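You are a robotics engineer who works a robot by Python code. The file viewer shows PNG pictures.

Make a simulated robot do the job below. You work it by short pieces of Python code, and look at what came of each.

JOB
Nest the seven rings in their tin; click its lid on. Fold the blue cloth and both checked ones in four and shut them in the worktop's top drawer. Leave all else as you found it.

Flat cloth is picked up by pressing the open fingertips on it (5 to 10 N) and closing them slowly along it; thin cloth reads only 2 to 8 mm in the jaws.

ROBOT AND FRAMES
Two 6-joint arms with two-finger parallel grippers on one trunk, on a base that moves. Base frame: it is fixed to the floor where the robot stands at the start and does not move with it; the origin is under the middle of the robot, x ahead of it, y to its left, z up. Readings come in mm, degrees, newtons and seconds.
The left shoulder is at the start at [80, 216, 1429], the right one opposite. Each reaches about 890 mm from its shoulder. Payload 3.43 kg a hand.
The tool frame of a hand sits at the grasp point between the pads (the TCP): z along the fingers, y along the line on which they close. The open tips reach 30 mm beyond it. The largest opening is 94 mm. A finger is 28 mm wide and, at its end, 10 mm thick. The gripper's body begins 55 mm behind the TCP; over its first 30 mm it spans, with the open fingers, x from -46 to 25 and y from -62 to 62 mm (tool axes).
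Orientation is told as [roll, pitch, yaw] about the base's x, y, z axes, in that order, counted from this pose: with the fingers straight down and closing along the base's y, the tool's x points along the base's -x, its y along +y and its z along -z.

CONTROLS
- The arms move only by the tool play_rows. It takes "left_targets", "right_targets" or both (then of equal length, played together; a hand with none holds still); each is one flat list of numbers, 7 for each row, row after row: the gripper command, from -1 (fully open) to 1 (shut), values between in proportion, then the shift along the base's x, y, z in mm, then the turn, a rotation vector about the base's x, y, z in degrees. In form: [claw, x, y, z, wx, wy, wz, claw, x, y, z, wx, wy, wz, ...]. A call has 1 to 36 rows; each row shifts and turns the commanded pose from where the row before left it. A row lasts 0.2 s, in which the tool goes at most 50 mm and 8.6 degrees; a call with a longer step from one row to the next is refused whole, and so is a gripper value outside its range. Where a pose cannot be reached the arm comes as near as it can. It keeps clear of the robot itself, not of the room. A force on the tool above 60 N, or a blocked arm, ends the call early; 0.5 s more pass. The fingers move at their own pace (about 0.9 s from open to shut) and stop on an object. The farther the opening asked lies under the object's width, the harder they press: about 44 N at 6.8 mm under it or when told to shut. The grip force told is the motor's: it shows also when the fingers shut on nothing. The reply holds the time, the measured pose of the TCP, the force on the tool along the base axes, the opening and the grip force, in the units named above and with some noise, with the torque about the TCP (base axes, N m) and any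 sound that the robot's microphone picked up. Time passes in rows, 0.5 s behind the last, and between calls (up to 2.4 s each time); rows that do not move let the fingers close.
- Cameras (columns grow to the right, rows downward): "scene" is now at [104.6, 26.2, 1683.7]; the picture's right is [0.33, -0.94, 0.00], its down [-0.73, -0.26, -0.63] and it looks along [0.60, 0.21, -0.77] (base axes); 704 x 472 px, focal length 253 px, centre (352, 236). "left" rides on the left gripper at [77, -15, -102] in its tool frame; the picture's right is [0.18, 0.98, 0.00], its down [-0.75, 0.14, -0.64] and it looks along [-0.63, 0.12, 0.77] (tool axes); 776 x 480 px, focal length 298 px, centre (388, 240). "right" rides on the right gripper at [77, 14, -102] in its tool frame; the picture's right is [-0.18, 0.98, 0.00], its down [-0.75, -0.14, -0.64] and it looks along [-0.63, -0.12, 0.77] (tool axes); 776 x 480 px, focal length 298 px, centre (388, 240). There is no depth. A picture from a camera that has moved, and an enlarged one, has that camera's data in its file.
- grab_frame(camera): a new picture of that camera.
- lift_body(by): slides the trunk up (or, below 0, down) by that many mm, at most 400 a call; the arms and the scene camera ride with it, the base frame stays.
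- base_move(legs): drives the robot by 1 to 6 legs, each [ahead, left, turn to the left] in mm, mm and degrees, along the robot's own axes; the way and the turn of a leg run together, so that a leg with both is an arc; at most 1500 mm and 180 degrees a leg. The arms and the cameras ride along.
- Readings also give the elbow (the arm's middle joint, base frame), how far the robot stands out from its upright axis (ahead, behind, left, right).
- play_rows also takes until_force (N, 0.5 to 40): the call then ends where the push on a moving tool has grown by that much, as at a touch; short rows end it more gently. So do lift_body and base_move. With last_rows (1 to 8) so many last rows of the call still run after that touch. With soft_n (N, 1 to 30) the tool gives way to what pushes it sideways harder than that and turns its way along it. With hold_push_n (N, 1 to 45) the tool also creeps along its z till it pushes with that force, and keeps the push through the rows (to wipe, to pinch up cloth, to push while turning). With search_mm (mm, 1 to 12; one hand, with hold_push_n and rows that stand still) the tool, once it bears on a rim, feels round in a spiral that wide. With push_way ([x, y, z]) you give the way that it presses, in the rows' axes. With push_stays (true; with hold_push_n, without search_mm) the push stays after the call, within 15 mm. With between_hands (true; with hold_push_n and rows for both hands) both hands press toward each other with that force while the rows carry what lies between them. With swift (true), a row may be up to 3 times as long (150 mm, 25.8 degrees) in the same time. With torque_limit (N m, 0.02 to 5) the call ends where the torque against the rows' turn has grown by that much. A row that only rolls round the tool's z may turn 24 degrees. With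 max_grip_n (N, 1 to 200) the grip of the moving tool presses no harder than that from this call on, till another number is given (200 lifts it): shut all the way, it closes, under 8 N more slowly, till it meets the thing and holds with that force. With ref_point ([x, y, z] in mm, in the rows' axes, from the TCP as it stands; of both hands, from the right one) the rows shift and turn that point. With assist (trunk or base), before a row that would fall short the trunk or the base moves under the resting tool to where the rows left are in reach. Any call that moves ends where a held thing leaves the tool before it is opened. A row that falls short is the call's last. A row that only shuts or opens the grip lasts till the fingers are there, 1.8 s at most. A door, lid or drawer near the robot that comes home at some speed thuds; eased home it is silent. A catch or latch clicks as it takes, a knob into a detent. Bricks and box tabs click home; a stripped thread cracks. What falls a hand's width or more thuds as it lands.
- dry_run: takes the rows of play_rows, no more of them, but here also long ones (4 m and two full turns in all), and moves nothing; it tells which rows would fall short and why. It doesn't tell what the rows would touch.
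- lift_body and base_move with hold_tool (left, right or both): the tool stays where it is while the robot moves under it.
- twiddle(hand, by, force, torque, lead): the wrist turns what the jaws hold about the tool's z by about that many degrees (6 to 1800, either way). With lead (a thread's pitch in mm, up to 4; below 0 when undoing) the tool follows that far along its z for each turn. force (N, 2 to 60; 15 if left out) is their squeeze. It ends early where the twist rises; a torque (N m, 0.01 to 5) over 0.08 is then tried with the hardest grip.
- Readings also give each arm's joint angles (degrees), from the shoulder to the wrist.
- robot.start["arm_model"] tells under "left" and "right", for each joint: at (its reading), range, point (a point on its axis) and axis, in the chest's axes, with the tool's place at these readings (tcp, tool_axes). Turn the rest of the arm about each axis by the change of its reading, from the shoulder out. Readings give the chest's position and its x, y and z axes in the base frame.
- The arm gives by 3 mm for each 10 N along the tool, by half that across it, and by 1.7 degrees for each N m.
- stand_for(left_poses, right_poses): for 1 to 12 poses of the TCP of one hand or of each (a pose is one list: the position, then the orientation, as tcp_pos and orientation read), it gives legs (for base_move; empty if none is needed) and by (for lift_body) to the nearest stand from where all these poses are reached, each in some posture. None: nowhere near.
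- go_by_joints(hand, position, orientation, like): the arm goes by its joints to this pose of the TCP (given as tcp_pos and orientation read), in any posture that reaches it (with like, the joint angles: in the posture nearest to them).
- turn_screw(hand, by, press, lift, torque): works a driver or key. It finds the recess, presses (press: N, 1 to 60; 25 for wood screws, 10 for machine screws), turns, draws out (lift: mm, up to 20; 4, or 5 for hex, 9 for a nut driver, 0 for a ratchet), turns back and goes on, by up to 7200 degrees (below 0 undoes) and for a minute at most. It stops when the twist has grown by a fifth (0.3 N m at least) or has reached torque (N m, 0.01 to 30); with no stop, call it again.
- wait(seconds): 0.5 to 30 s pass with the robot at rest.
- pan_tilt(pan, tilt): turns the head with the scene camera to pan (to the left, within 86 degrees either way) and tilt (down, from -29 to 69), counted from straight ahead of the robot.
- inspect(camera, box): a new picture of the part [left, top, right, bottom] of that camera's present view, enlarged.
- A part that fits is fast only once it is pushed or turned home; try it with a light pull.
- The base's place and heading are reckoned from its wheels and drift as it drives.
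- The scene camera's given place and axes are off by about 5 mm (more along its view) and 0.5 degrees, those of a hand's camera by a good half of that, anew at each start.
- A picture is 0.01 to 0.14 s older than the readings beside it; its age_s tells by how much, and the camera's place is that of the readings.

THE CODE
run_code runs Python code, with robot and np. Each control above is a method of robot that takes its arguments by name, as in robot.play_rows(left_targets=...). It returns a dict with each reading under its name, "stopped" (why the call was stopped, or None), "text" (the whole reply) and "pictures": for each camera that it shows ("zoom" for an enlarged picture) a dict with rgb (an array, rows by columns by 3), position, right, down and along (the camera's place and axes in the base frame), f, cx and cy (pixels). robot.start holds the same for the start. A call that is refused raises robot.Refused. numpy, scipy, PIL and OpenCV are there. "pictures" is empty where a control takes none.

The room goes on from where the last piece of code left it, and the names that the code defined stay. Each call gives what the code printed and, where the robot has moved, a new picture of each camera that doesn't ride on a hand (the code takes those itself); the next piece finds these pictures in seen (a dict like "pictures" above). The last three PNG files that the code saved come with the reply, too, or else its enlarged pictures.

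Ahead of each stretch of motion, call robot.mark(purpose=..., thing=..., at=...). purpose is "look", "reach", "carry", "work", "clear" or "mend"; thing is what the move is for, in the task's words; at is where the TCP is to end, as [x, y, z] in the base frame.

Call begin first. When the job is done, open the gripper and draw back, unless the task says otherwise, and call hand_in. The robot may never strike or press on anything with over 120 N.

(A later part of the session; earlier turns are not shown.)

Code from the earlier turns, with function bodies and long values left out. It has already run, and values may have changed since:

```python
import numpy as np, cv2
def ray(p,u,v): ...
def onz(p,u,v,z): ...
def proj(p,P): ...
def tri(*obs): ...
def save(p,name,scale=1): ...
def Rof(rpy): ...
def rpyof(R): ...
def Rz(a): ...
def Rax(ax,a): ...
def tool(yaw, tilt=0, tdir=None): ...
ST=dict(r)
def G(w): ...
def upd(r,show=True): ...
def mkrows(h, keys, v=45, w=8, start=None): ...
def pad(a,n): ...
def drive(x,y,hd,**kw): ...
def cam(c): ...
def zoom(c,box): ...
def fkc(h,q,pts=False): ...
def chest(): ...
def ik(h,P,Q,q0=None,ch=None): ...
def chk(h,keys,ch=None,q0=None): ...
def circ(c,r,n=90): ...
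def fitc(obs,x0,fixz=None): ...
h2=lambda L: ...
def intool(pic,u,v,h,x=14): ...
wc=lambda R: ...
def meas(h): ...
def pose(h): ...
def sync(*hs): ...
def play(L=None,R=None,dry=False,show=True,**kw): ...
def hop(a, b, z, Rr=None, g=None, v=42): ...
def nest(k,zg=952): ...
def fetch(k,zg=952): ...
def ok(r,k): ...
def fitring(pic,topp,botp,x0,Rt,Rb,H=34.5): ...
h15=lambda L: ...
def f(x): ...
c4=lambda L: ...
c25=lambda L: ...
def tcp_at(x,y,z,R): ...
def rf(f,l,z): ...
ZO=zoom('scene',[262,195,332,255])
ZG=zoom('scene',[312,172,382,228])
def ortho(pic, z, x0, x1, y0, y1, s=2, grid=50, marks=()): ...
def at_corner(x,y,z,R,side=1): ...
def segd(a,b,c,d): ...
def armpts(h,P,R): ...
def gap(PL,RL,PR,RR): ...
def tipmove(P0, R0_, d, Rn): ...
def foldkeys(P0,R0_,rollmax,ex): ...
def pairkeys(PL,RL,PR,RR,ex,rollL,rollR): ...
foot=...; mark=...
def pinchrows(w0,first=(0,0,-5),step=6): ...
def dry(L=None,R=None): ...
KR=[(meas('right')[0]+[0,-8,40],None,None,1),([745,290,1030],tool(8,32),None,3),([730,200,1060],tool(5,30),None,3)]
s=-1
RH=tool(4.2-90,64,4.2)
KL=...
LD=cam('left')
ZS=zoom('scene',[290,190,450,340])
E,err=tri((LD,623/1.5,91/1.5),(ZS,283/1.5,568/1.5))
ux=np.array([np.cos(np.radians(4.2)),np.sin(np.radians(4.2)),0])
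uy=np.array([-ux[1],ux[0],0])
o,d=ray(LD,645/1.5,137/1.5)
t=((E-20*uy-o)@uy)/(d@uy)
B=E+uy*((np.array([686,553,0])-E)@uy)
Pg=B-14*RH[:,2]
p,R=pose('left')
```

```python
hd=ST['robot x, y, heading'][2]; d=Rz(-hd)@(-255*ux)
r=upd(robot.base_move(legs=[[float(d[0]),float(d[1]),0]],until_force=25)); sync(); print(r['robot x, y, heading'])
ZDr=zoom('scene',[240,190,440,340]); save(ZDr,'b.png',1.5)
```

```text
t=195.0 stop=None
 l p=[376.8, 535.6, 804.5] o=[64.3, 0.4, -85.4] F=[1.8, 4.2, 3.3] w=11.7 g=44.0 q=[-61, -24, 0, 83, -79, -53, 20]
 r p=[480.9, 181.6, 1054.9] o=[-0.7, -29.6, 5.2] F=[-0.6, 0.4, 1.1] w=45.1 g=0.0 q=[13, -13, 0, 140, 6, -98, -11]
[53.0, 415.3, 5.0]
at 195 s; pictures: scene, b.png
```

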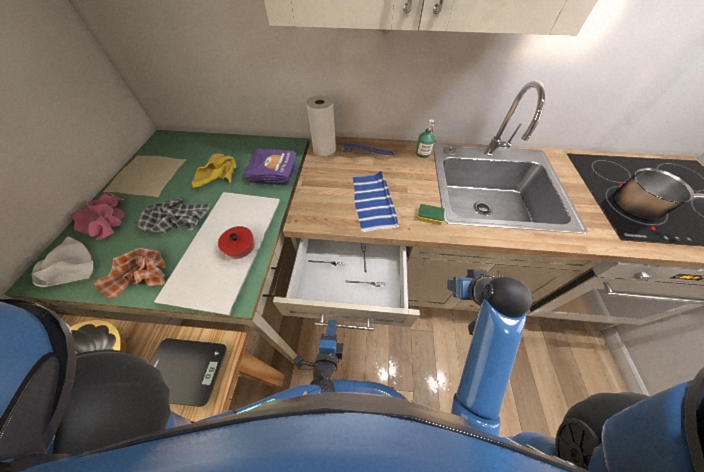

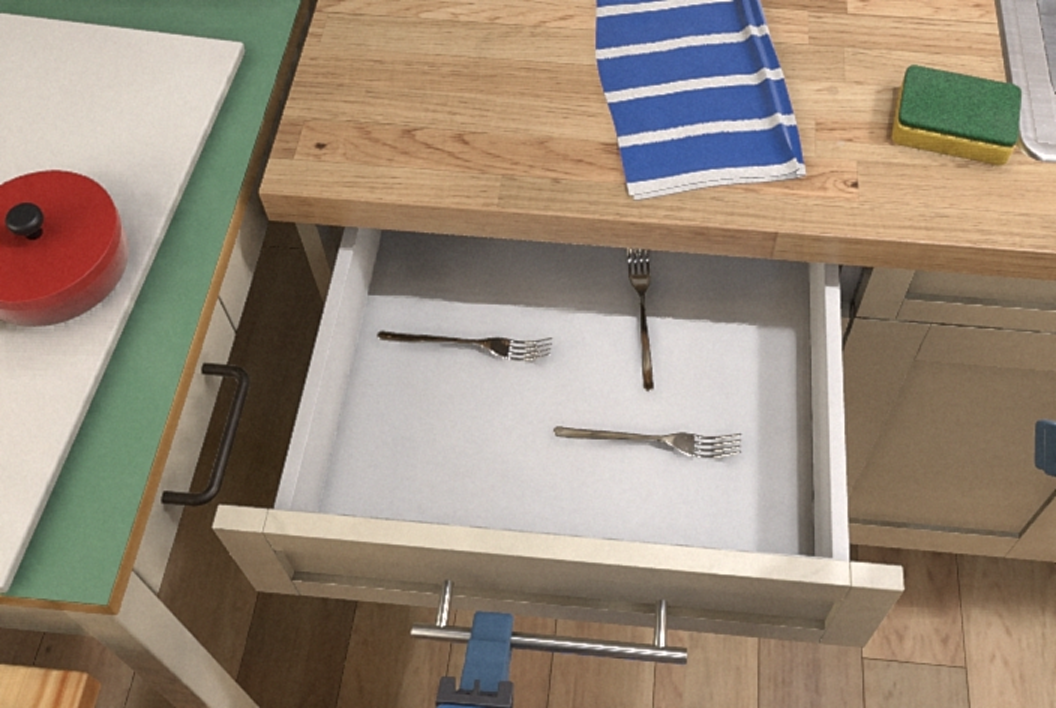

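```python
ZDr2=zoom('scene',[270,225,425,330]); save(ZDr2,'a.png',2)
RD=cam('right'); LD2=cam('left'); save(np.vstack([LD2['rgb'],RD['rgb']]),'b.png',1.2)
ZG2=zoom('scene',[85,180,225,310]); save(ZG2,'c.png',2)
```

```text
at 195 s; pictures: a.png, b.png, c.png
```

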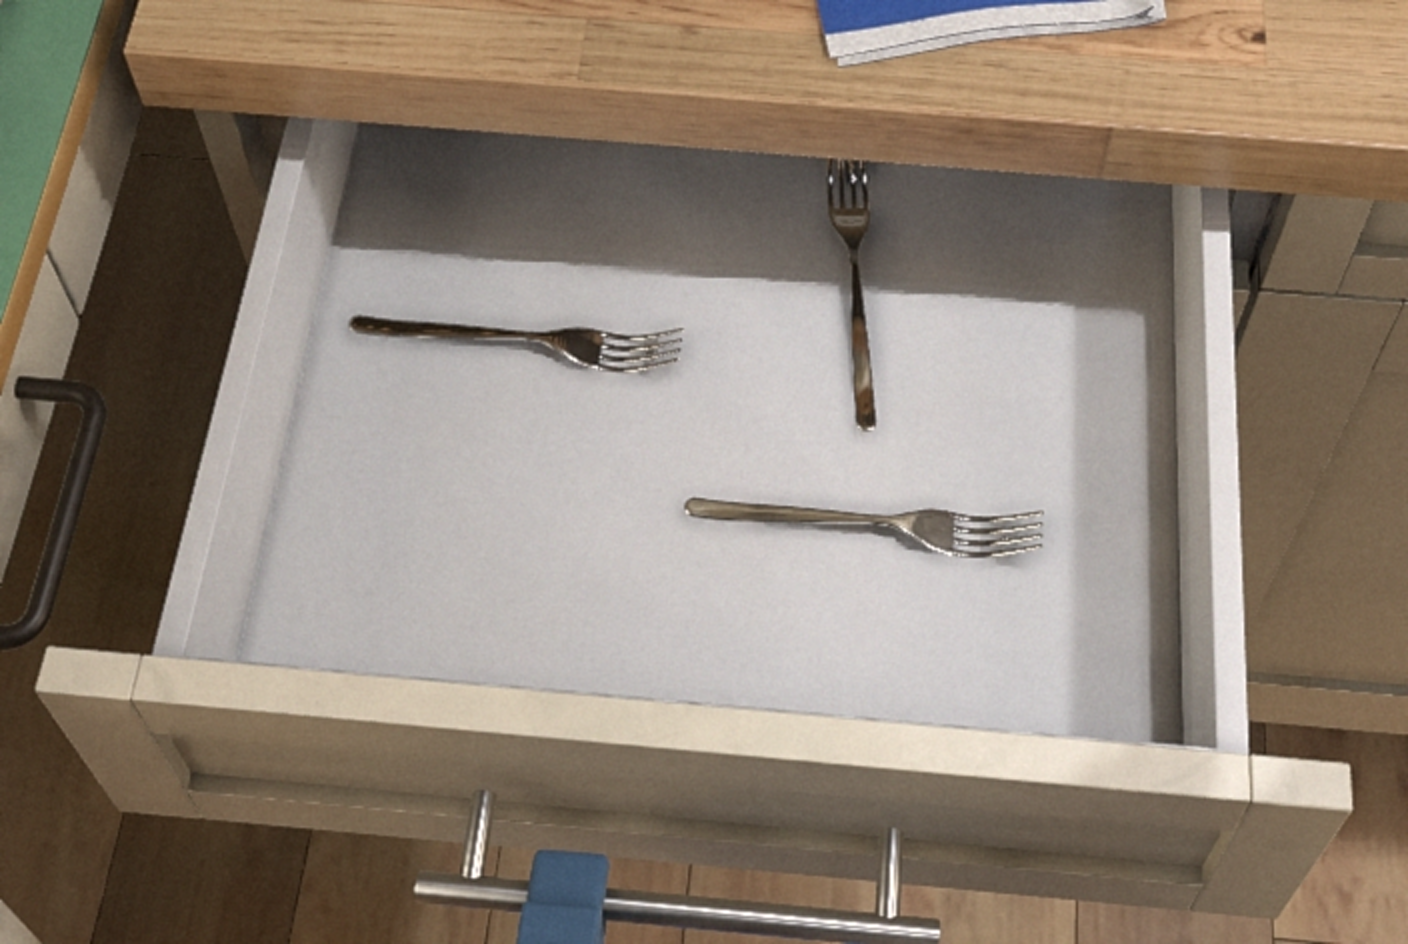

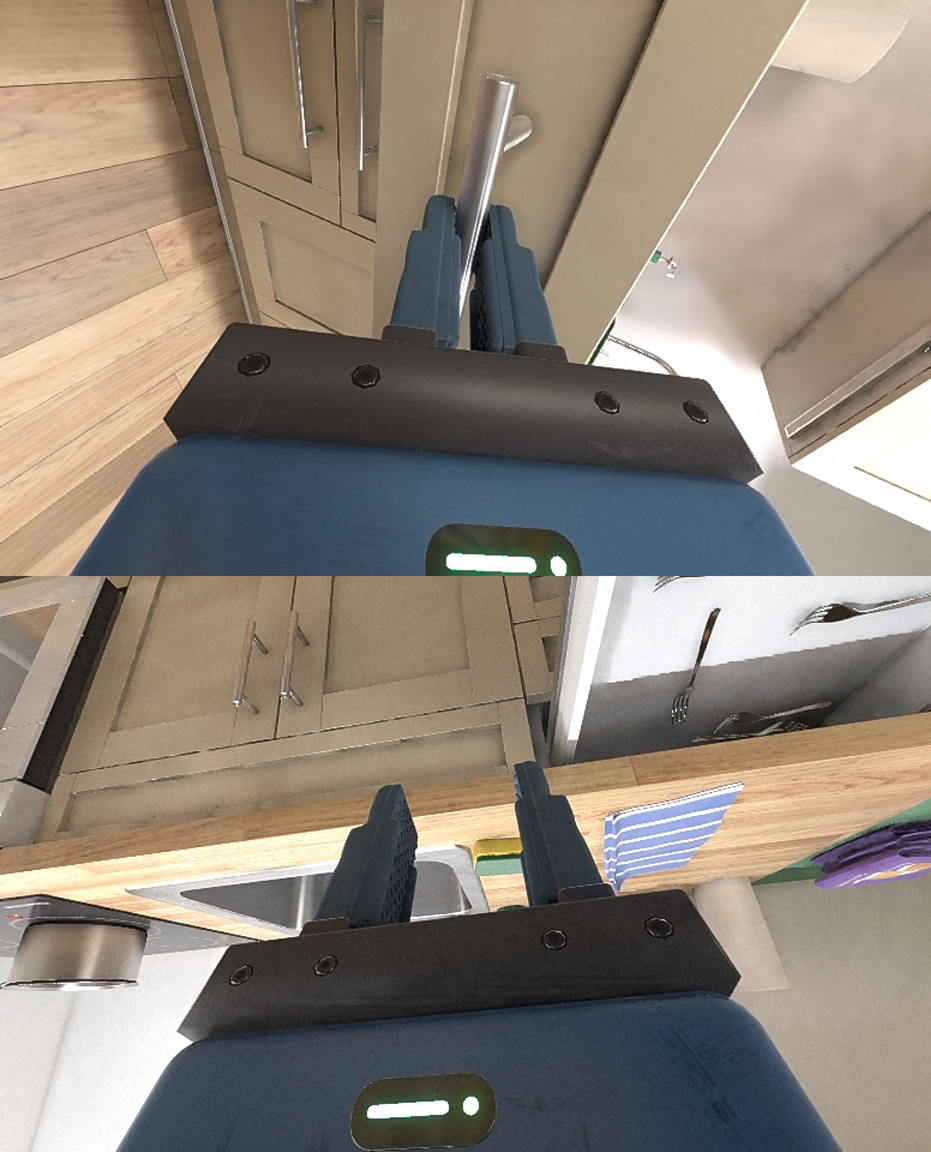

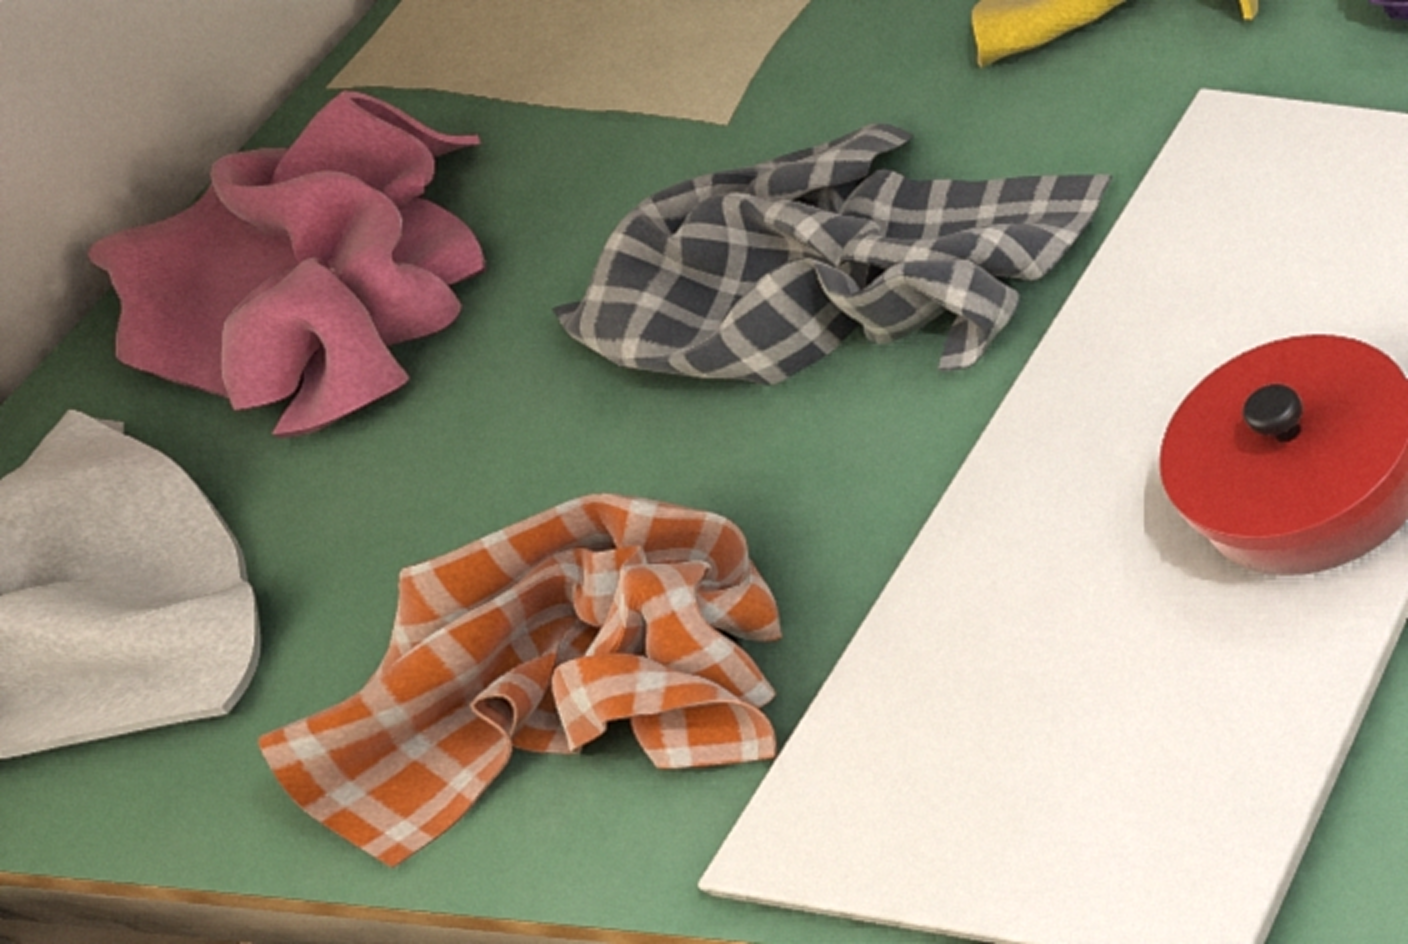

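```python
rd=lambda u,v:(RD,u/1.2,(v-576)/1.2)
print('fork end',tri((ZDr2,866/2,430/2),rd(717,608)))
print('fork tines',tri((ZDr2,682/2,330/2),rd(790,633)))
for z in(850,860,866): print(z,'front top',[onz(ZDr2,u/2,v/2,z).round() for u,v in [(48,647),(1350,765),(36,689),(1352,808)]])
print('bar',[onz(ZDr2,u/2,v/2,798).round() for u,v in [(415,888),(940,930)]])
for z in(820,835,850): print(z,'side top inner',[onz(ZDr2,u/2,v/2,z).round() for u,v in [(185,655),(303,160),(1215,745),(1202,230)]])
for z in(745,760,775): print(z,'floor edges',[onz(ZDr2,u/2,v/2,z).round() for u,v in [(240,655),(335,245),(1183,740),(1172,190)]])
print('grey c1',tri((ZG2,1111/2,176/2),(ZG,1270/2,763/2)),'c2',tri((ZG2,939/2,368/2),(ZG,705/2,872/2)),'c3',tri((ZG2,912/2,138/2),(ZG,1078/2,428/2)),'c4',tri((ZG2,553/2,308/2),(ZG,378/2,300/2)))
print('orange c1',tri((ZG2,392/2,866/2),(ZO,298/2,553/2)),'c2',tri((ZG2,571/2,750/2),(ZO,572/2,598/2)),'c3',tri((ZG2,775/2,757/2),(ZO,733/2,853/2)),'c4',tri((ZG2,781/2,638/2),(ZO,922/2,672/2)))
```

```text
fork end (array([624.47115343, 448.04206209, 759.61277654]), [array([ 1.2, -2.7]), array([ 1.4, -2.6])])
fork tines (array([655.80816165, 537.48225477, 770.08955299]), [array([ 1. , -2.1]), array([ 1.2, -1.8])])
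850 front top [array([436., 745., 850.]), array([467., 253., 850.]), array([420., 744., 850.]), array([451., 252., 850.])]
860 front top [array([433., 741., 860.]), array([464., 255., 860.]), array([417., 740., 860.]), array([448., 254., 860.])]
866 front top [array([431., 739., 866.]), array([461., 256., 866.]), array([415., 738., 866.]), array([446., 255., 866.])]
bar [array([383., 594., 798.]), array([399., 394., 798.])]
820 side top inner [array([452., 701., 820.]), array([686., 717., 820.]), array([478., 298., 820.]), array([712., 312., 820.])]
835 side top inner [array([447., 697., 835.]), array([677., 712., 835.]), array([473., 300., 835.]), array([703., 314., 835.])]
850 side top inner [array([441., 692., 850.]), array([668., 707., 850.]), array([467., 302., 850.]), array([693., 316., 850.])]
745 floor edges [array([481., 701., 745.]), array([687., 714., 745.]), array([507., 299., 745.]), array([781., 317., 745.])]
760 floor edges [array([476., 697., 760.]), array([679., 709., 760.]), array([501., 302., 760.]), array([771., 319., 760.])]
775 floor edges [array([471., 693., 775.]), array([670., 705., 775.]), array([495., 304., 775.]), array([761., 321., 775.])]
grey c1 (array([ 757.03041576, 1107.63467163,  908.49525559]), [array([1.4, 0.2]), array([-1.8, -2. ])]) c2 (array([ 615.05336403, 1129.39786559,  912.571942  ]), [array([1.7, 0.2]), array([-2. , -2.3])]) c3 (array([ 768.85779587, 1236.27258861,  905.50913902]), [array([1.8, 0.3]), array([-2. , -2.5])]) c4 (array([ 611.66363207, 1336.32134566,  926.08612681]), [array([1.6, 0.3]), array([-1.4, -1.9])])
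orange c1 (array([ 328.07845003, 1219.97590418,  915.88510922]), [array([3.1, 0.1]), array([-2.5, -3.1])]) c2 (array([ 386.49206856, 1168.78544004,  925.70452925]), [array([2.5, 0.1]), array([-2.1, -2.6])]) c3 (array([ 400.70929725, 1086.41415923,  915.51516699]), [array([2. , 0.1]), array([-1.9, -2.3])]) c4 (array([ 459.88624114, 1126.27077406,  906.52798519]), [array([1.7, 0.1]), array([-1.6, -1.9])])
at 195 s; pictures: none, as the robot has not moved
```

```python
save(ortho(ZS,911,680,1100,280,600,2.5),'a.png')
p,R=pose('left')
R50=tool(4.2-90,50,4.2); Bp=p+14*R[:,2]
KL=[(None,None,G(44),2),(Bp-30*tool(4.2-90,57,4.2)[:,2],tool(4.2-90,57,4.2),None,1),(Bp-52*R50[:,2],R50,None,1),([365,560,930],tool(-84,40,0),None,3),([480,610,1040],tool(-80,28,-5),G(50),4)]
KR=[(None,None,None,4),([520,270,1050],tool(75,26,10),G(50),9)]
chk('left',KL); chk('right',KR); play(L=KL,R=KR,dry=True)
```

```text
l [377, 536, 804] q [-61, -24, 0, 83, -79, -53, 20] err 0.0 margin 42
l [364, 535, 815] q [-61, -27, 0, 92, -67, -52, 8] err 0.0 margin 39
l [350, 534, 832] q [-61, -30, 0, 101, -54, -55, -4] err 0.0 margin 36
l [365, 560, 930] q [-38, -35, 0, 126, -24, -59, -44] err 0.0 margin 21
l [480, 610, 1040] q [-9, -7, 0, 132, 0, -97, -76] err 0.0 margin 15
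r [481, 182, 1055] q [13, -13, 0, 140, 6, -98, -11] err 0.0 margin 7
r [520, 270, 1050] q [-4, -4, 0, 132, 0, -102, -66] err 0.0 margin 13
13 rows: every row is in reach
at 195 s; pictures: scene, a.png
```

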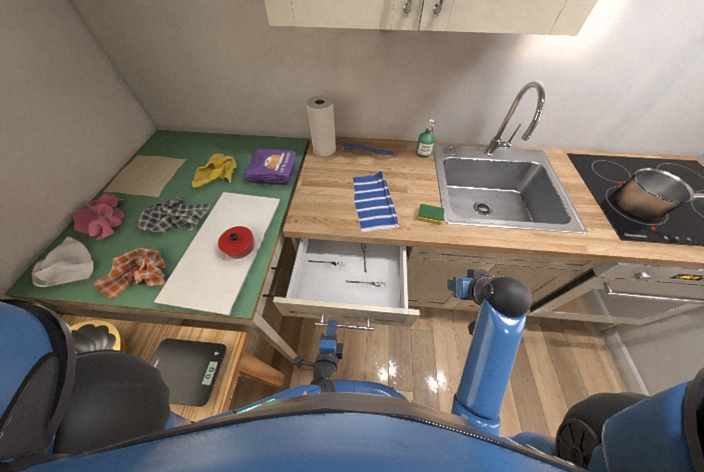

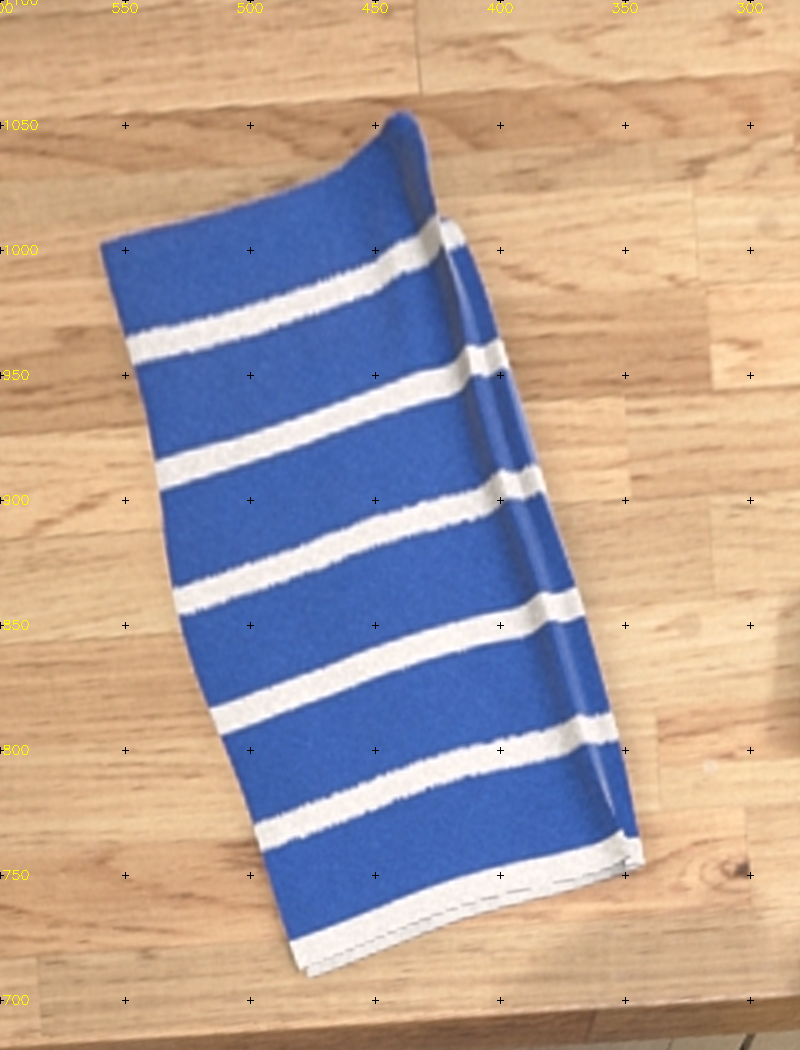

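```python
robot.mark(purpose='clear',thing='drawer handle',at=[480,610,1040])
play(L=KL,R=KR)
robot.mark(purpose='reach',thing='blue cloth, second fold',at=[860,513,950])
drive(228,430,5); sync()
ZS2=zoom('scene',[270,170,450,370]); save(ZS2,'a.png',1.5)
def second(PLc,PRc,lean=6,h=8):
    u=(np.array(PLc)-np.array(PRc)); a=np.degrees(np.arctan2(u[1],u[0]))-90
    RL=tool(a-90,lean,a-90); RR=tool(a+90,lean,a+90)
    return np.r_[PLc,911.5+h+13*np.sin(np.radians(lean))]-30*RL[:,2],RL,np.r_[PRc,911.5+h+13*np.sin(np.radians(lean))]-30*RR[:,2],RR,a
for lean in(0,5,10):
    PL,RL,PR,RR,a=second([860.5,513.5],[893.7,400],lean)
    KL=[(PL+[-45,25,70],Rz(0)@tool(a-90,12,a-30),None,5),(PL+[-5,3,20],RL,None,2),(PL,RL,None,2)]
    KR=[(PR+[-45,-35,70],tool(a+90,12,a+30),None,5),(PR+[-5,-3,20],RR,None,2),(PR,RR,None,2)]
    print(lean,gap(PL,RL,PR,RR)); play(L=KL,R=KR,dry=True)
```

```text
t=198.9 stop=None
 l p=[480.0, 610.3, 1040.7] o=[27.3, -7.1, -81.7] F=[-1.6, 0.2, 1.3] w=49.6 g=0.1 q=[-9, -8, 0, 132, 0, -97, -76]
 r p=[518.9, 269.5, 1050.6] o=[-23.8, -10.7, 77.0] F=[0.2, 0.2, 0.9] w=50.0 g=0.0 q=[-4, -4, 0, 132, 0, -102, -66]
  left joints allow a turn about the tool's z of: [90.0, -240.0] | right joints allow a turn about the tool's z of: [230.0, -100.0]
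leg [175.70616548  -0.71652796] 0.0
t=201.5 stop=None
 l p=[650.1, 626.4, 1040.1] o=[27.3, -7.1, -81.5] F=[-2.3, 0.2, 1.2] w=49.6 g=0.1 q=[-9, -8, 0, 132, 0, -97, -76]
 r p=[689.7, 285.8, 1050.2] o=[-23.8, -10.6, 77.2] F=[-0.6, -0.1, 2.0] w=50.0 g=0.1 q=[-4, -4, 0, 132, 0, -102, -66]
[223.9, 428.2, 5.4] [500.0, 390.0, 380.0, 370.0]
0 (118, np.float64(0.0), 26, np.float64(0.0), 27)
9 rows: every row is in reach
5 (123, np.float64(0.0), 26, np.float64(0.0), 27)
9 rows: every row is in reach
10 (129, np.float64(0.0), 27, np.float64(0.0), 27)
9 rows: every row is in reach
at 202 s; pictures: scene, a.png
```

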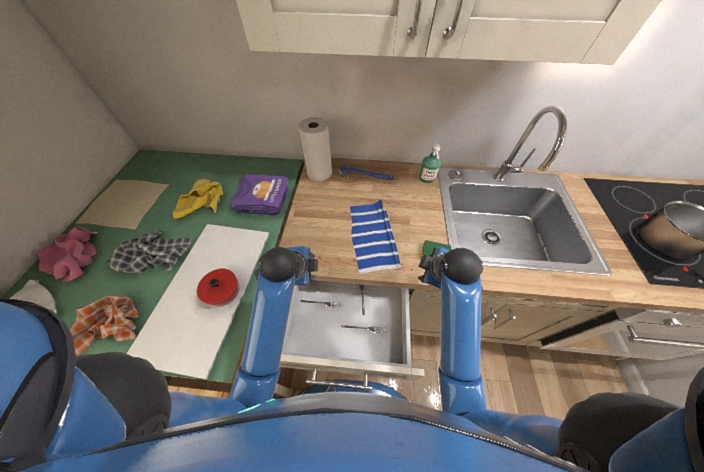

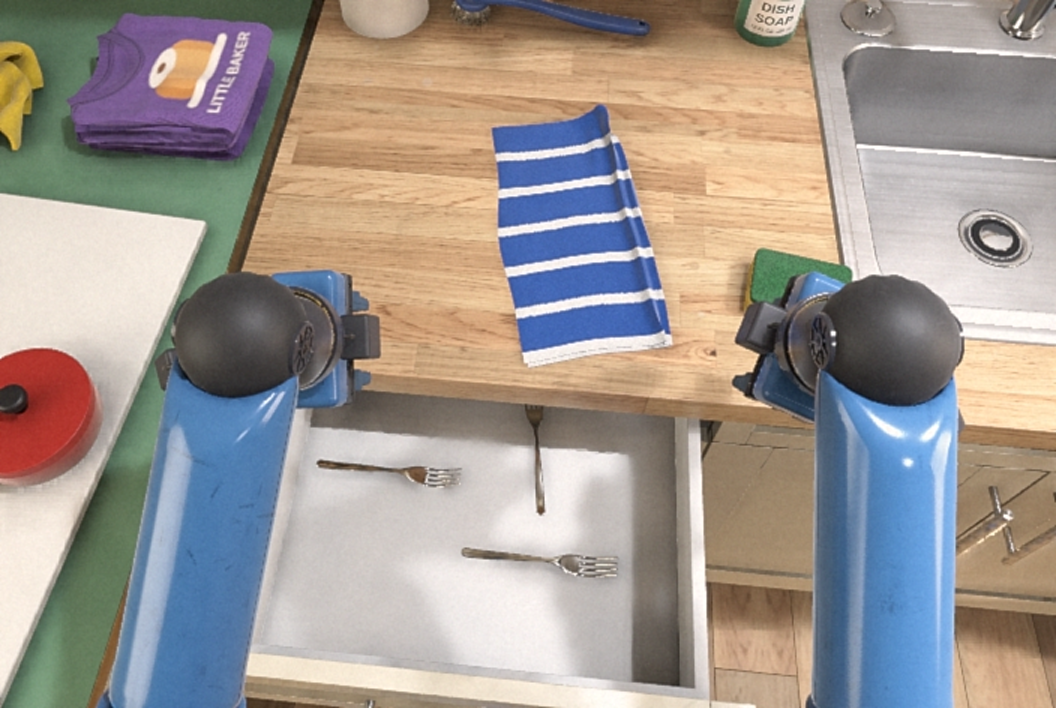

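```python
print([onz(ZS2,u/1.5,v/1.5,911).round() for u,v in [(492,127),(527,365),(671,346)]],[onz(ZS,u/1.5,v/1.5,911).round() for u,v in [(418,150),(467,501),(668,469)]])
print('fork',onz(ZS2,541/1.5,513/1.5,760).round(),'front inner top',[onz(ZS2,u/1.5,v/1.5,866).round() for u,v in [(250,650),(755,705)]],'edge',[onz(ZS2,u/1.5,v/1.5,911).round() for u,v in [(400,375),(700,400)]])
def pairto(PL,RL,PR,RR,ex):
    # ex: (centre of the finger tips, heading of the pair, forward tilt, rows)
    tl=PL+30*RL[:,2]; tr=PR+30*RR[:,2]; c=(tl+tr)/2; u=tl-tr; a0=np.degrees(np.arctan2(u[1],u[0]))-90; KL=[];KR=[]
    for C,a,tilt,n in ex:
        Q=Rax([np.sin(np.radians(a)),-np.cos(np.radians(a)),0],tilt)@Rz(a-a0)
        for K,t,R_ in((KL,tl,RL),(KR,tr,RR)):
            Rn=Q@R_; K.append((np.array(C,float)+Q@(t-c)-30*Rn[:,2],Rn,None,n))
    return KL,KR
PL,RL,PR,RR,a=second([860.5,513.5],[893.7,400],3,0)
c=(PL+PR)/2
def todrawer(c,a,y,zf=758):
    dx=-(y-600)*.073
    return [([c[0],c[1],925],a,0,1),([c[0]-3,c[1]+2,975],a-1,3,2),([c[0]-15,c[1]+10,1045],a-3,10,2),([c[0]-55,c[1]+(y-c[1])*.25,1065],a-6,18,2),([720+dx,c[1]+(y-c[1])*.8,1062],7,24,3),([665+dx,y+3,1045],4.2,24,2),([655+dx,y+4,990],4.2,22,2),([655+dx,y+4,zf+150],4.2,20,2),
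       ([640+dx,y+3,zf+125],4.2,18,1),([590+dx,y,zf+78],4.2,11,2),([548+dx,y-3,zf+36],4.2,4,2),([522+dx,y-5,zf+13],4.2,0,2)]
KLd,KRd=pairto(PL,RL,PR,RR,todrawer(c,a,605))
for x,y in zip(KLd,KRd): print(x[0].round(),y[0].round(),gap(x[0],x[1],y[0],y[1]))
dry(L=[(PL+[-45,25,70],RL),(PL,RL)]+KLd,R=[(PR+[-45,-35,70],RR),(PR,RR)]+KRd)
```

```text
[array([1004.,  563.,  911.]), array([711., 481., 911.]), array([753., 347., 911.])] [array([1003.,  560.,  911.]), array([711., 477., 911.]), array([755., 344., 911.])]
fork [621. 450. 760.] front inner top [array([435., 676., 866.]), array([460., 257., 866.])] edge [array([682., 598., 911.]), array([701., 317., 911.])]
[860. 515. 955.] [894. 398. 955.] (121, np.float64(0.0), 25, np.float64(0.0), 26)
[ 857.  517. 1005.] [ 889.  400. 1005.] (121, np.float64(0.0), 16, np.float64(0.0), 17)
[ 843.  525. 1075.] [ 871.  406. 1075.] (121, np.float64(0.0), 7, np.float64(0.0), 8)
[ 802.  552. 1093.] [ 824.  432. 1093.] (121, np.float64(0.0), 5, np.float64(0.0), 7)
[ 700.  634. 1089.] [ 715.  514. 1089.] (121, np.float64(0.0), 4, np.float64(0.0), 7)
[ 648.  668. 1072.] [ 657.  547. 1072.] (121, np.float64(0.0), 6, np.float64(0.0), 7)
[ 639.  669. 1018.] [ 648.  548. 1018.] (121, np.float64(0.0), 15, np.float64(0.0), 14)
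[640. 669. 936.] [649. 548. 936.] (121, np.float64(0.0), 28, np.float64(0.0), 26)
[626. 668. 911.] [635. 547. 911.] (121, np.float64(0.0), 30, np.float64(0.0), 28)
[579. 665. 865.] [588. 544. 865.] (121, np.float64(0.0), 31, np.float64(0.0), 29)
[541. 662. 824.] [550. 541. 824.] (121, np.float64(0.0), 31, np.float64(0.0), 32)
[517. 661. 801.] [526. 539. 801.] (121, np.float64(0.0), 31, np.float64(0.0), 33)
every row is in reach
at 202 s; pictures: scene
```

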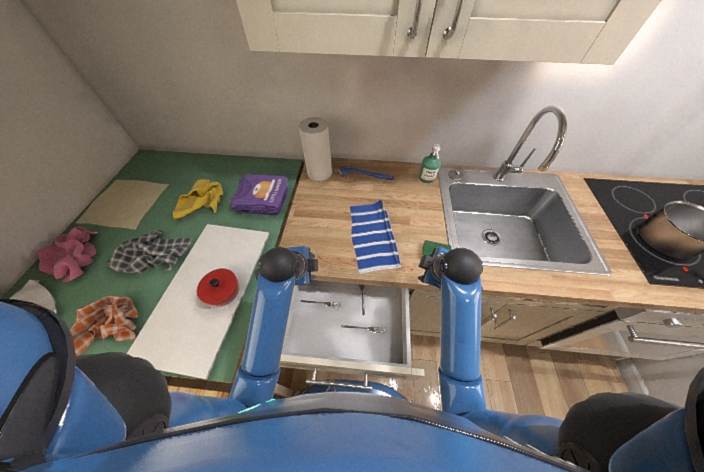

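```python
PL,RL,PR,RR,a=second([860,516],[893,403],3,7)
KL=[(PL+[-45,25,70],tool(a-90,12,a-30),None,5),(PL+[-5,3,20],RL,None,2),(PL,RL,None,2)]
KR=[(PR+[-45,-35,70],tool(a+90,12,a+30),None,5),(PR+[-5,-3,20],RR,None,2),(PR,RR,None,2)]
play(L=KL,R=KR)
LC=cam('left'); RC=cam('right')
save(np.vstack([mark(LC,foot('left',912))[:420],mark(RC,foot('right',912))[:420]]),'a.png')
robot.mark(purpose='work',thing='pinch up the blue cloth, second fold',at=(PL-[0,0,7]).tolist())
r=play(L=pinchrows(50,[0,0,-4]),R=pinchrows(50,[0,0,-4]),hold_push_n=9,push_way=[0,0,-1])
LC=cam('left'); RC=cam('right'); save(np.vstack([LC['rgb'][:320],RC['rgb'][:320]]),'b.png',1.5)
save(zoom('scene',[320,190,430,290]),'c.png',1.3)
```

```text
t=203.8 stop=None
 l p=[859.1, 516.9, 950.0] o=[0.0, -2.9, -73.6] F=[-1.1, 1.2, 2.5] w=49.6 g=0.0 q=[-18, 42, 0, 49, 2, -89, -61]
 r p=[892.5, 401.1, 950.1] o=[-0.2, -3.3, 106.5] F=[0.1, 2.2, 0.0] w=50.0 g=0.0 q=[-11, 45, 0, 43, 3, -88, -90]
  left joints allow a turn about the tool's z of: [110.0, -230.0] | right joints allow a turn about the tool's z of: [260.0, -80.0]
t=213.0 stop=None
 l p=[858.1, 516.8, 942.3] o=[0.3, -3.1, -73.6] F=[-1.6, -0.7, 9.2] w=2.7 g=43.6 q=[-18, 42, 0, 47, 2, -87, -61]
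 r p=[891.9, 401.6, 942.7] o=[-0.4, -3.1, 106.5] F=[-1.0, 1.6, 8.2] w=4.1 g=6.2 q=[-11, 46, 0, 40, 3, -86, -91]
  left joints allow a turn about the tool's z of: [110.0, -230.0] | right joints allow a turn about the tool's z of: [260.0, -80.0]
at 213 s; pictures: scene, a.png, b.png, c.png
```

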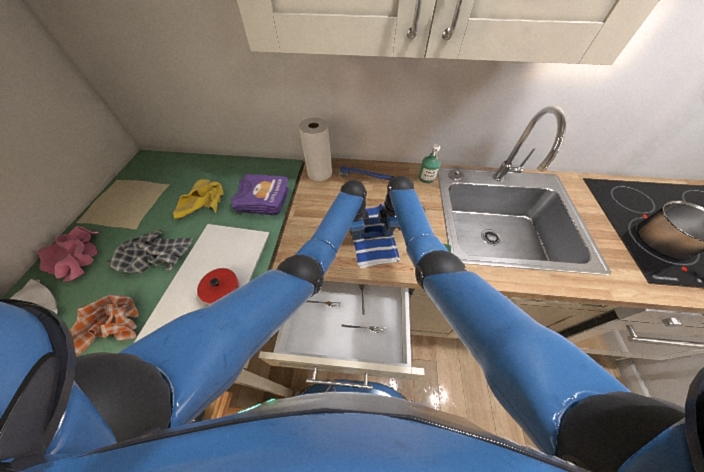

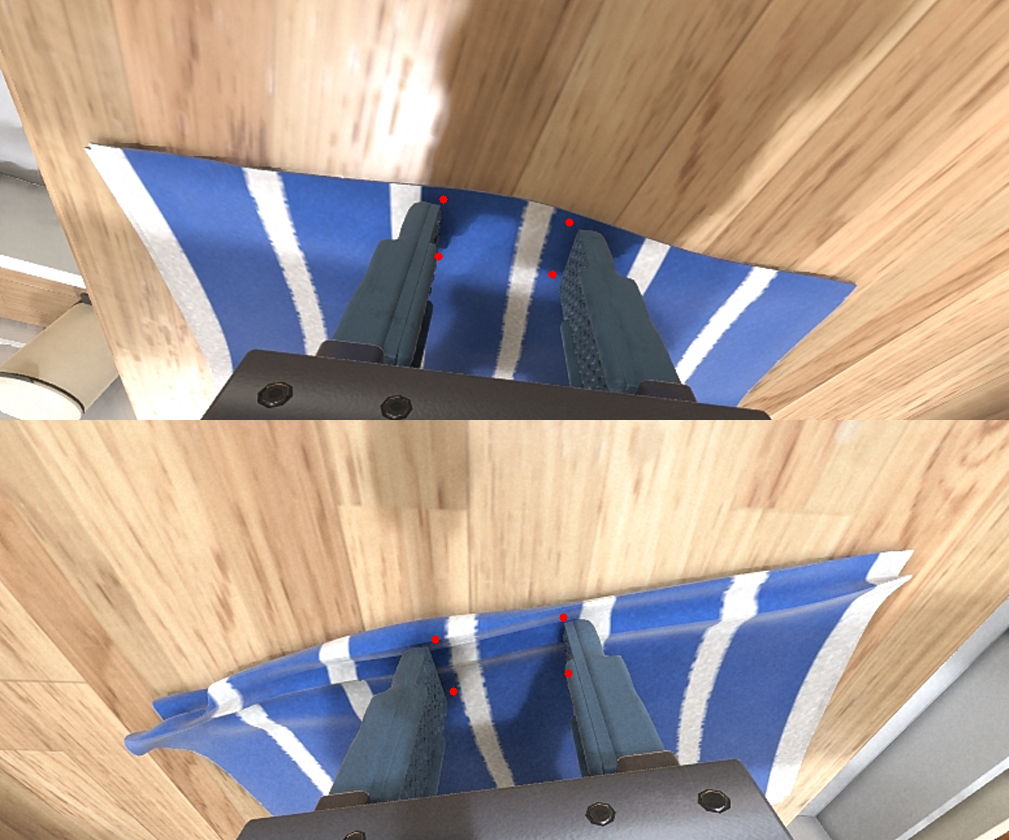

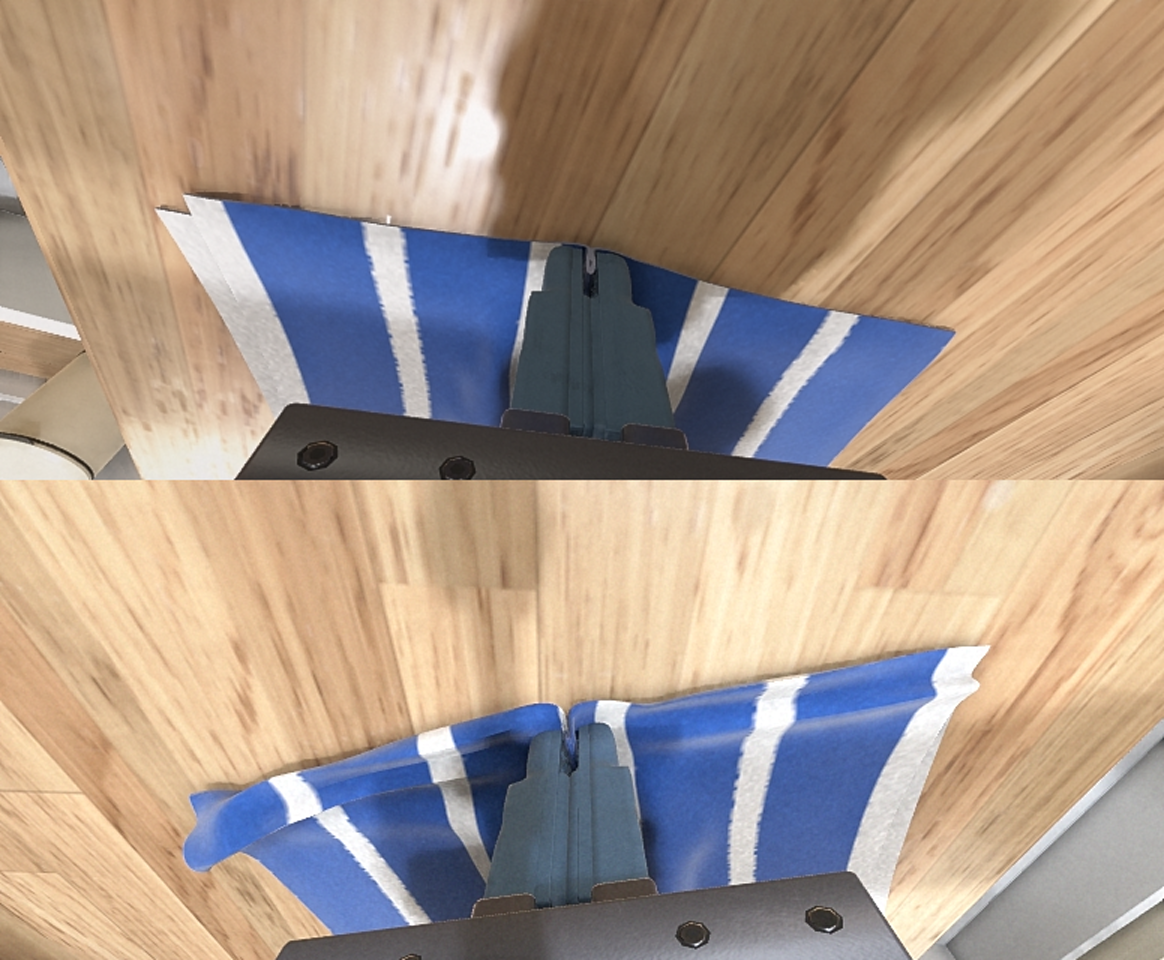

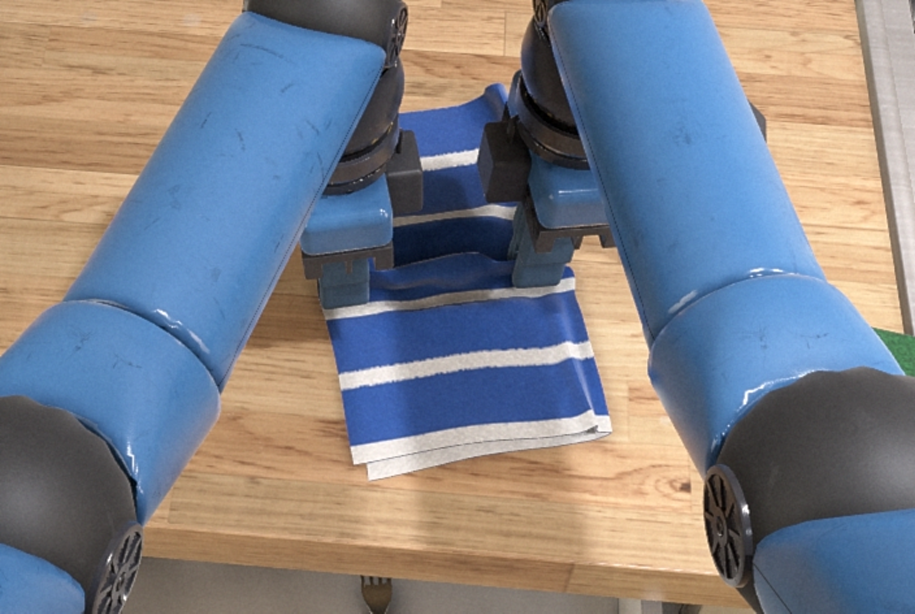

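```python
PL,RL=meas('left'); PR,RR=meas('right'); c=(PL+PR)/2
ex=todrawer(c,a,605); ex[1]=([c[0]-1,c[1]+1,950],a,1,1)
KLd,KRd=pairto(PL,RL,PR,RR,ex)
robot.mark(purpose='work',thing='fold the blue cloth in four',at=KLd[2][0].tolist())
play(L=[(None,None,1,1)]+KLd[:2],R=[(None,None,1,1)]+KRd[:2])
save(np.vstack([zoom('left',[240,90,540,260])['rgb'],zoom('right',[240,90,540,260])['rgb']]),'b.png',1.3)
save(zoom('scene',[320,190,430,290]),'c.png',1.3)
```

```text
t=214.2 stop=None
 l p=[856.3, 518.0, 974.5] o=[1.1, -3.1, -74.0] F=[0.1, 0.8, 1.0] w=2.7 g=43.9 q=[-18, 40, 0, 56, 2, -94, -61]
 r p=[890.6, 402.1, 976.1] o=[-1.1, -3.0, 106.2] F=[-0.1, 1.4, 0.1] w=3.7 g=5.4 q=[-11, 43, 0, 51, 3, -93, -90]
  left joints allow a turn about the tool's z of: [110.0, -230.0] | right joints allow a turn about the tool's z of: [260.0, -80.0]
at 215 s; pictures: scene, b.png, c.png
```

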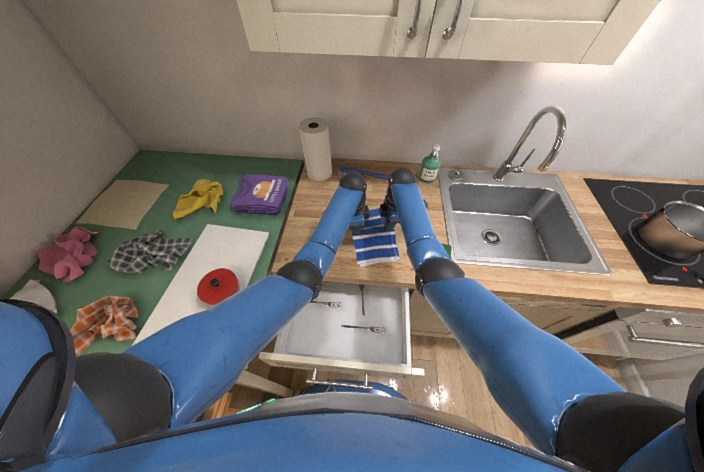

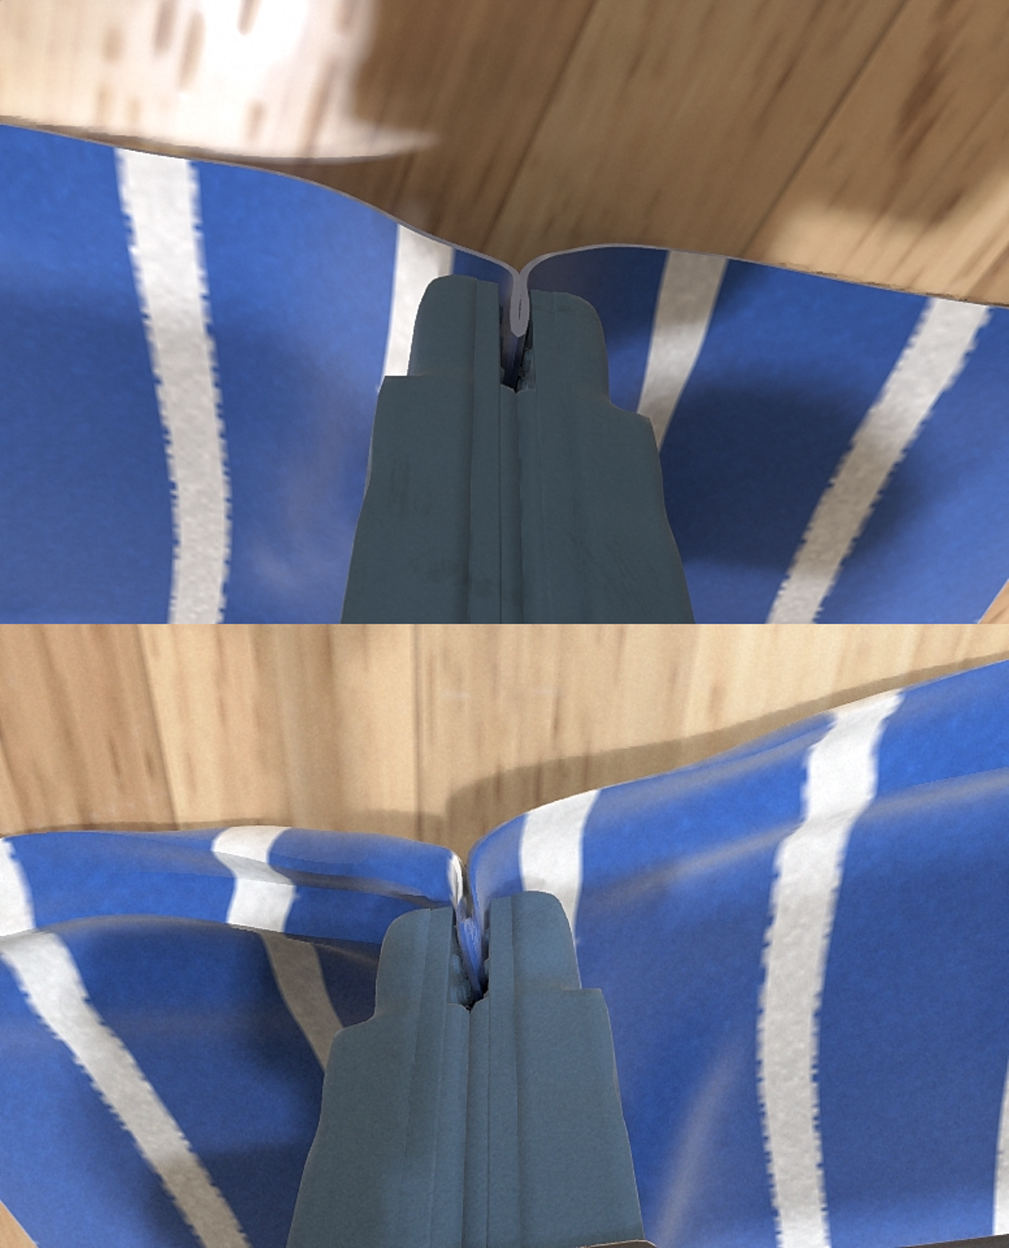

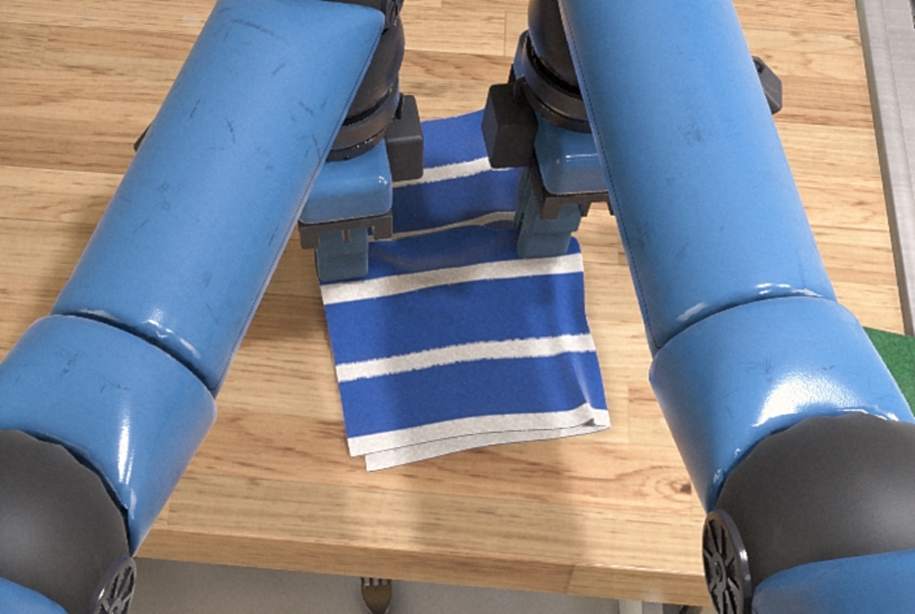

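```python
play(L=KLd[2:4],R=KRd[2:4])
save(np.vstack([cam('left')['rgb'][:320],cam('right')['rgb'][:320]]),'b.png',1.3)
save(zoom('scene',[290,180,440,320]),'c.png',1.3)
```

```text
Traceback (most recent call last):
  File "code78", line 2, in <module>
    play(L=KLd[2:4],R=KRd[2:4])
    ~~~~^^^^^^^^^^^^^^^^^^^^^^^
  File "code17", line 19, in play
    r=robot.play_rows(**{h+'_targets':x[i:i+36].ravel().tolist() for h,x in a.items()},**kw)
Refused: row 1 steps farther than a row can; nothing moved
at 215 s; pictures: scene
```

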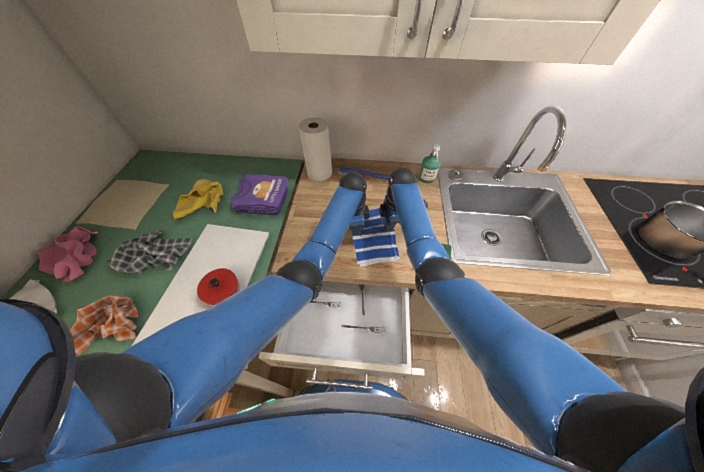

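```python
sync()
KLd[2]=KLd[2][:3]+(3,); KRd[2]=KRd[2][:3]+(3,)
play(L=KLd[2:4],R=KRd[2:4])
save(np.vstack([cam('left')['rgb'][:320],cam('right')['rgb'][:320]]),'b.png',1.3)
save(zoom('scene',[290,180,440,320]),'c.png',1.3)
```

```text
t=216.8 stop=None
 l p=[799.1, 553.9, 1093.3] o=[18.3, -3.1, -80.5] F=[-0.9, 0.7, 0.9] w=2.7 g=44.3 q=[-18, 25, 0, 102, -4, -110, -70]
 r p=[819.3, 435.4, 1094.2] o=[-18.5, -3.0, 101.6] F=[-0.5, -0.1, 0.8] w=3.7 g=4.6 q=[-18, 27, 0, 99, -1, -108, -78]
  left joints allow a turn about the tool's z of: [100.0, -240.0] | right joints allow a turn about the tool's z of: [250.0, -90.0]
at 218 s; pictures: scene, b.png, c.png
```

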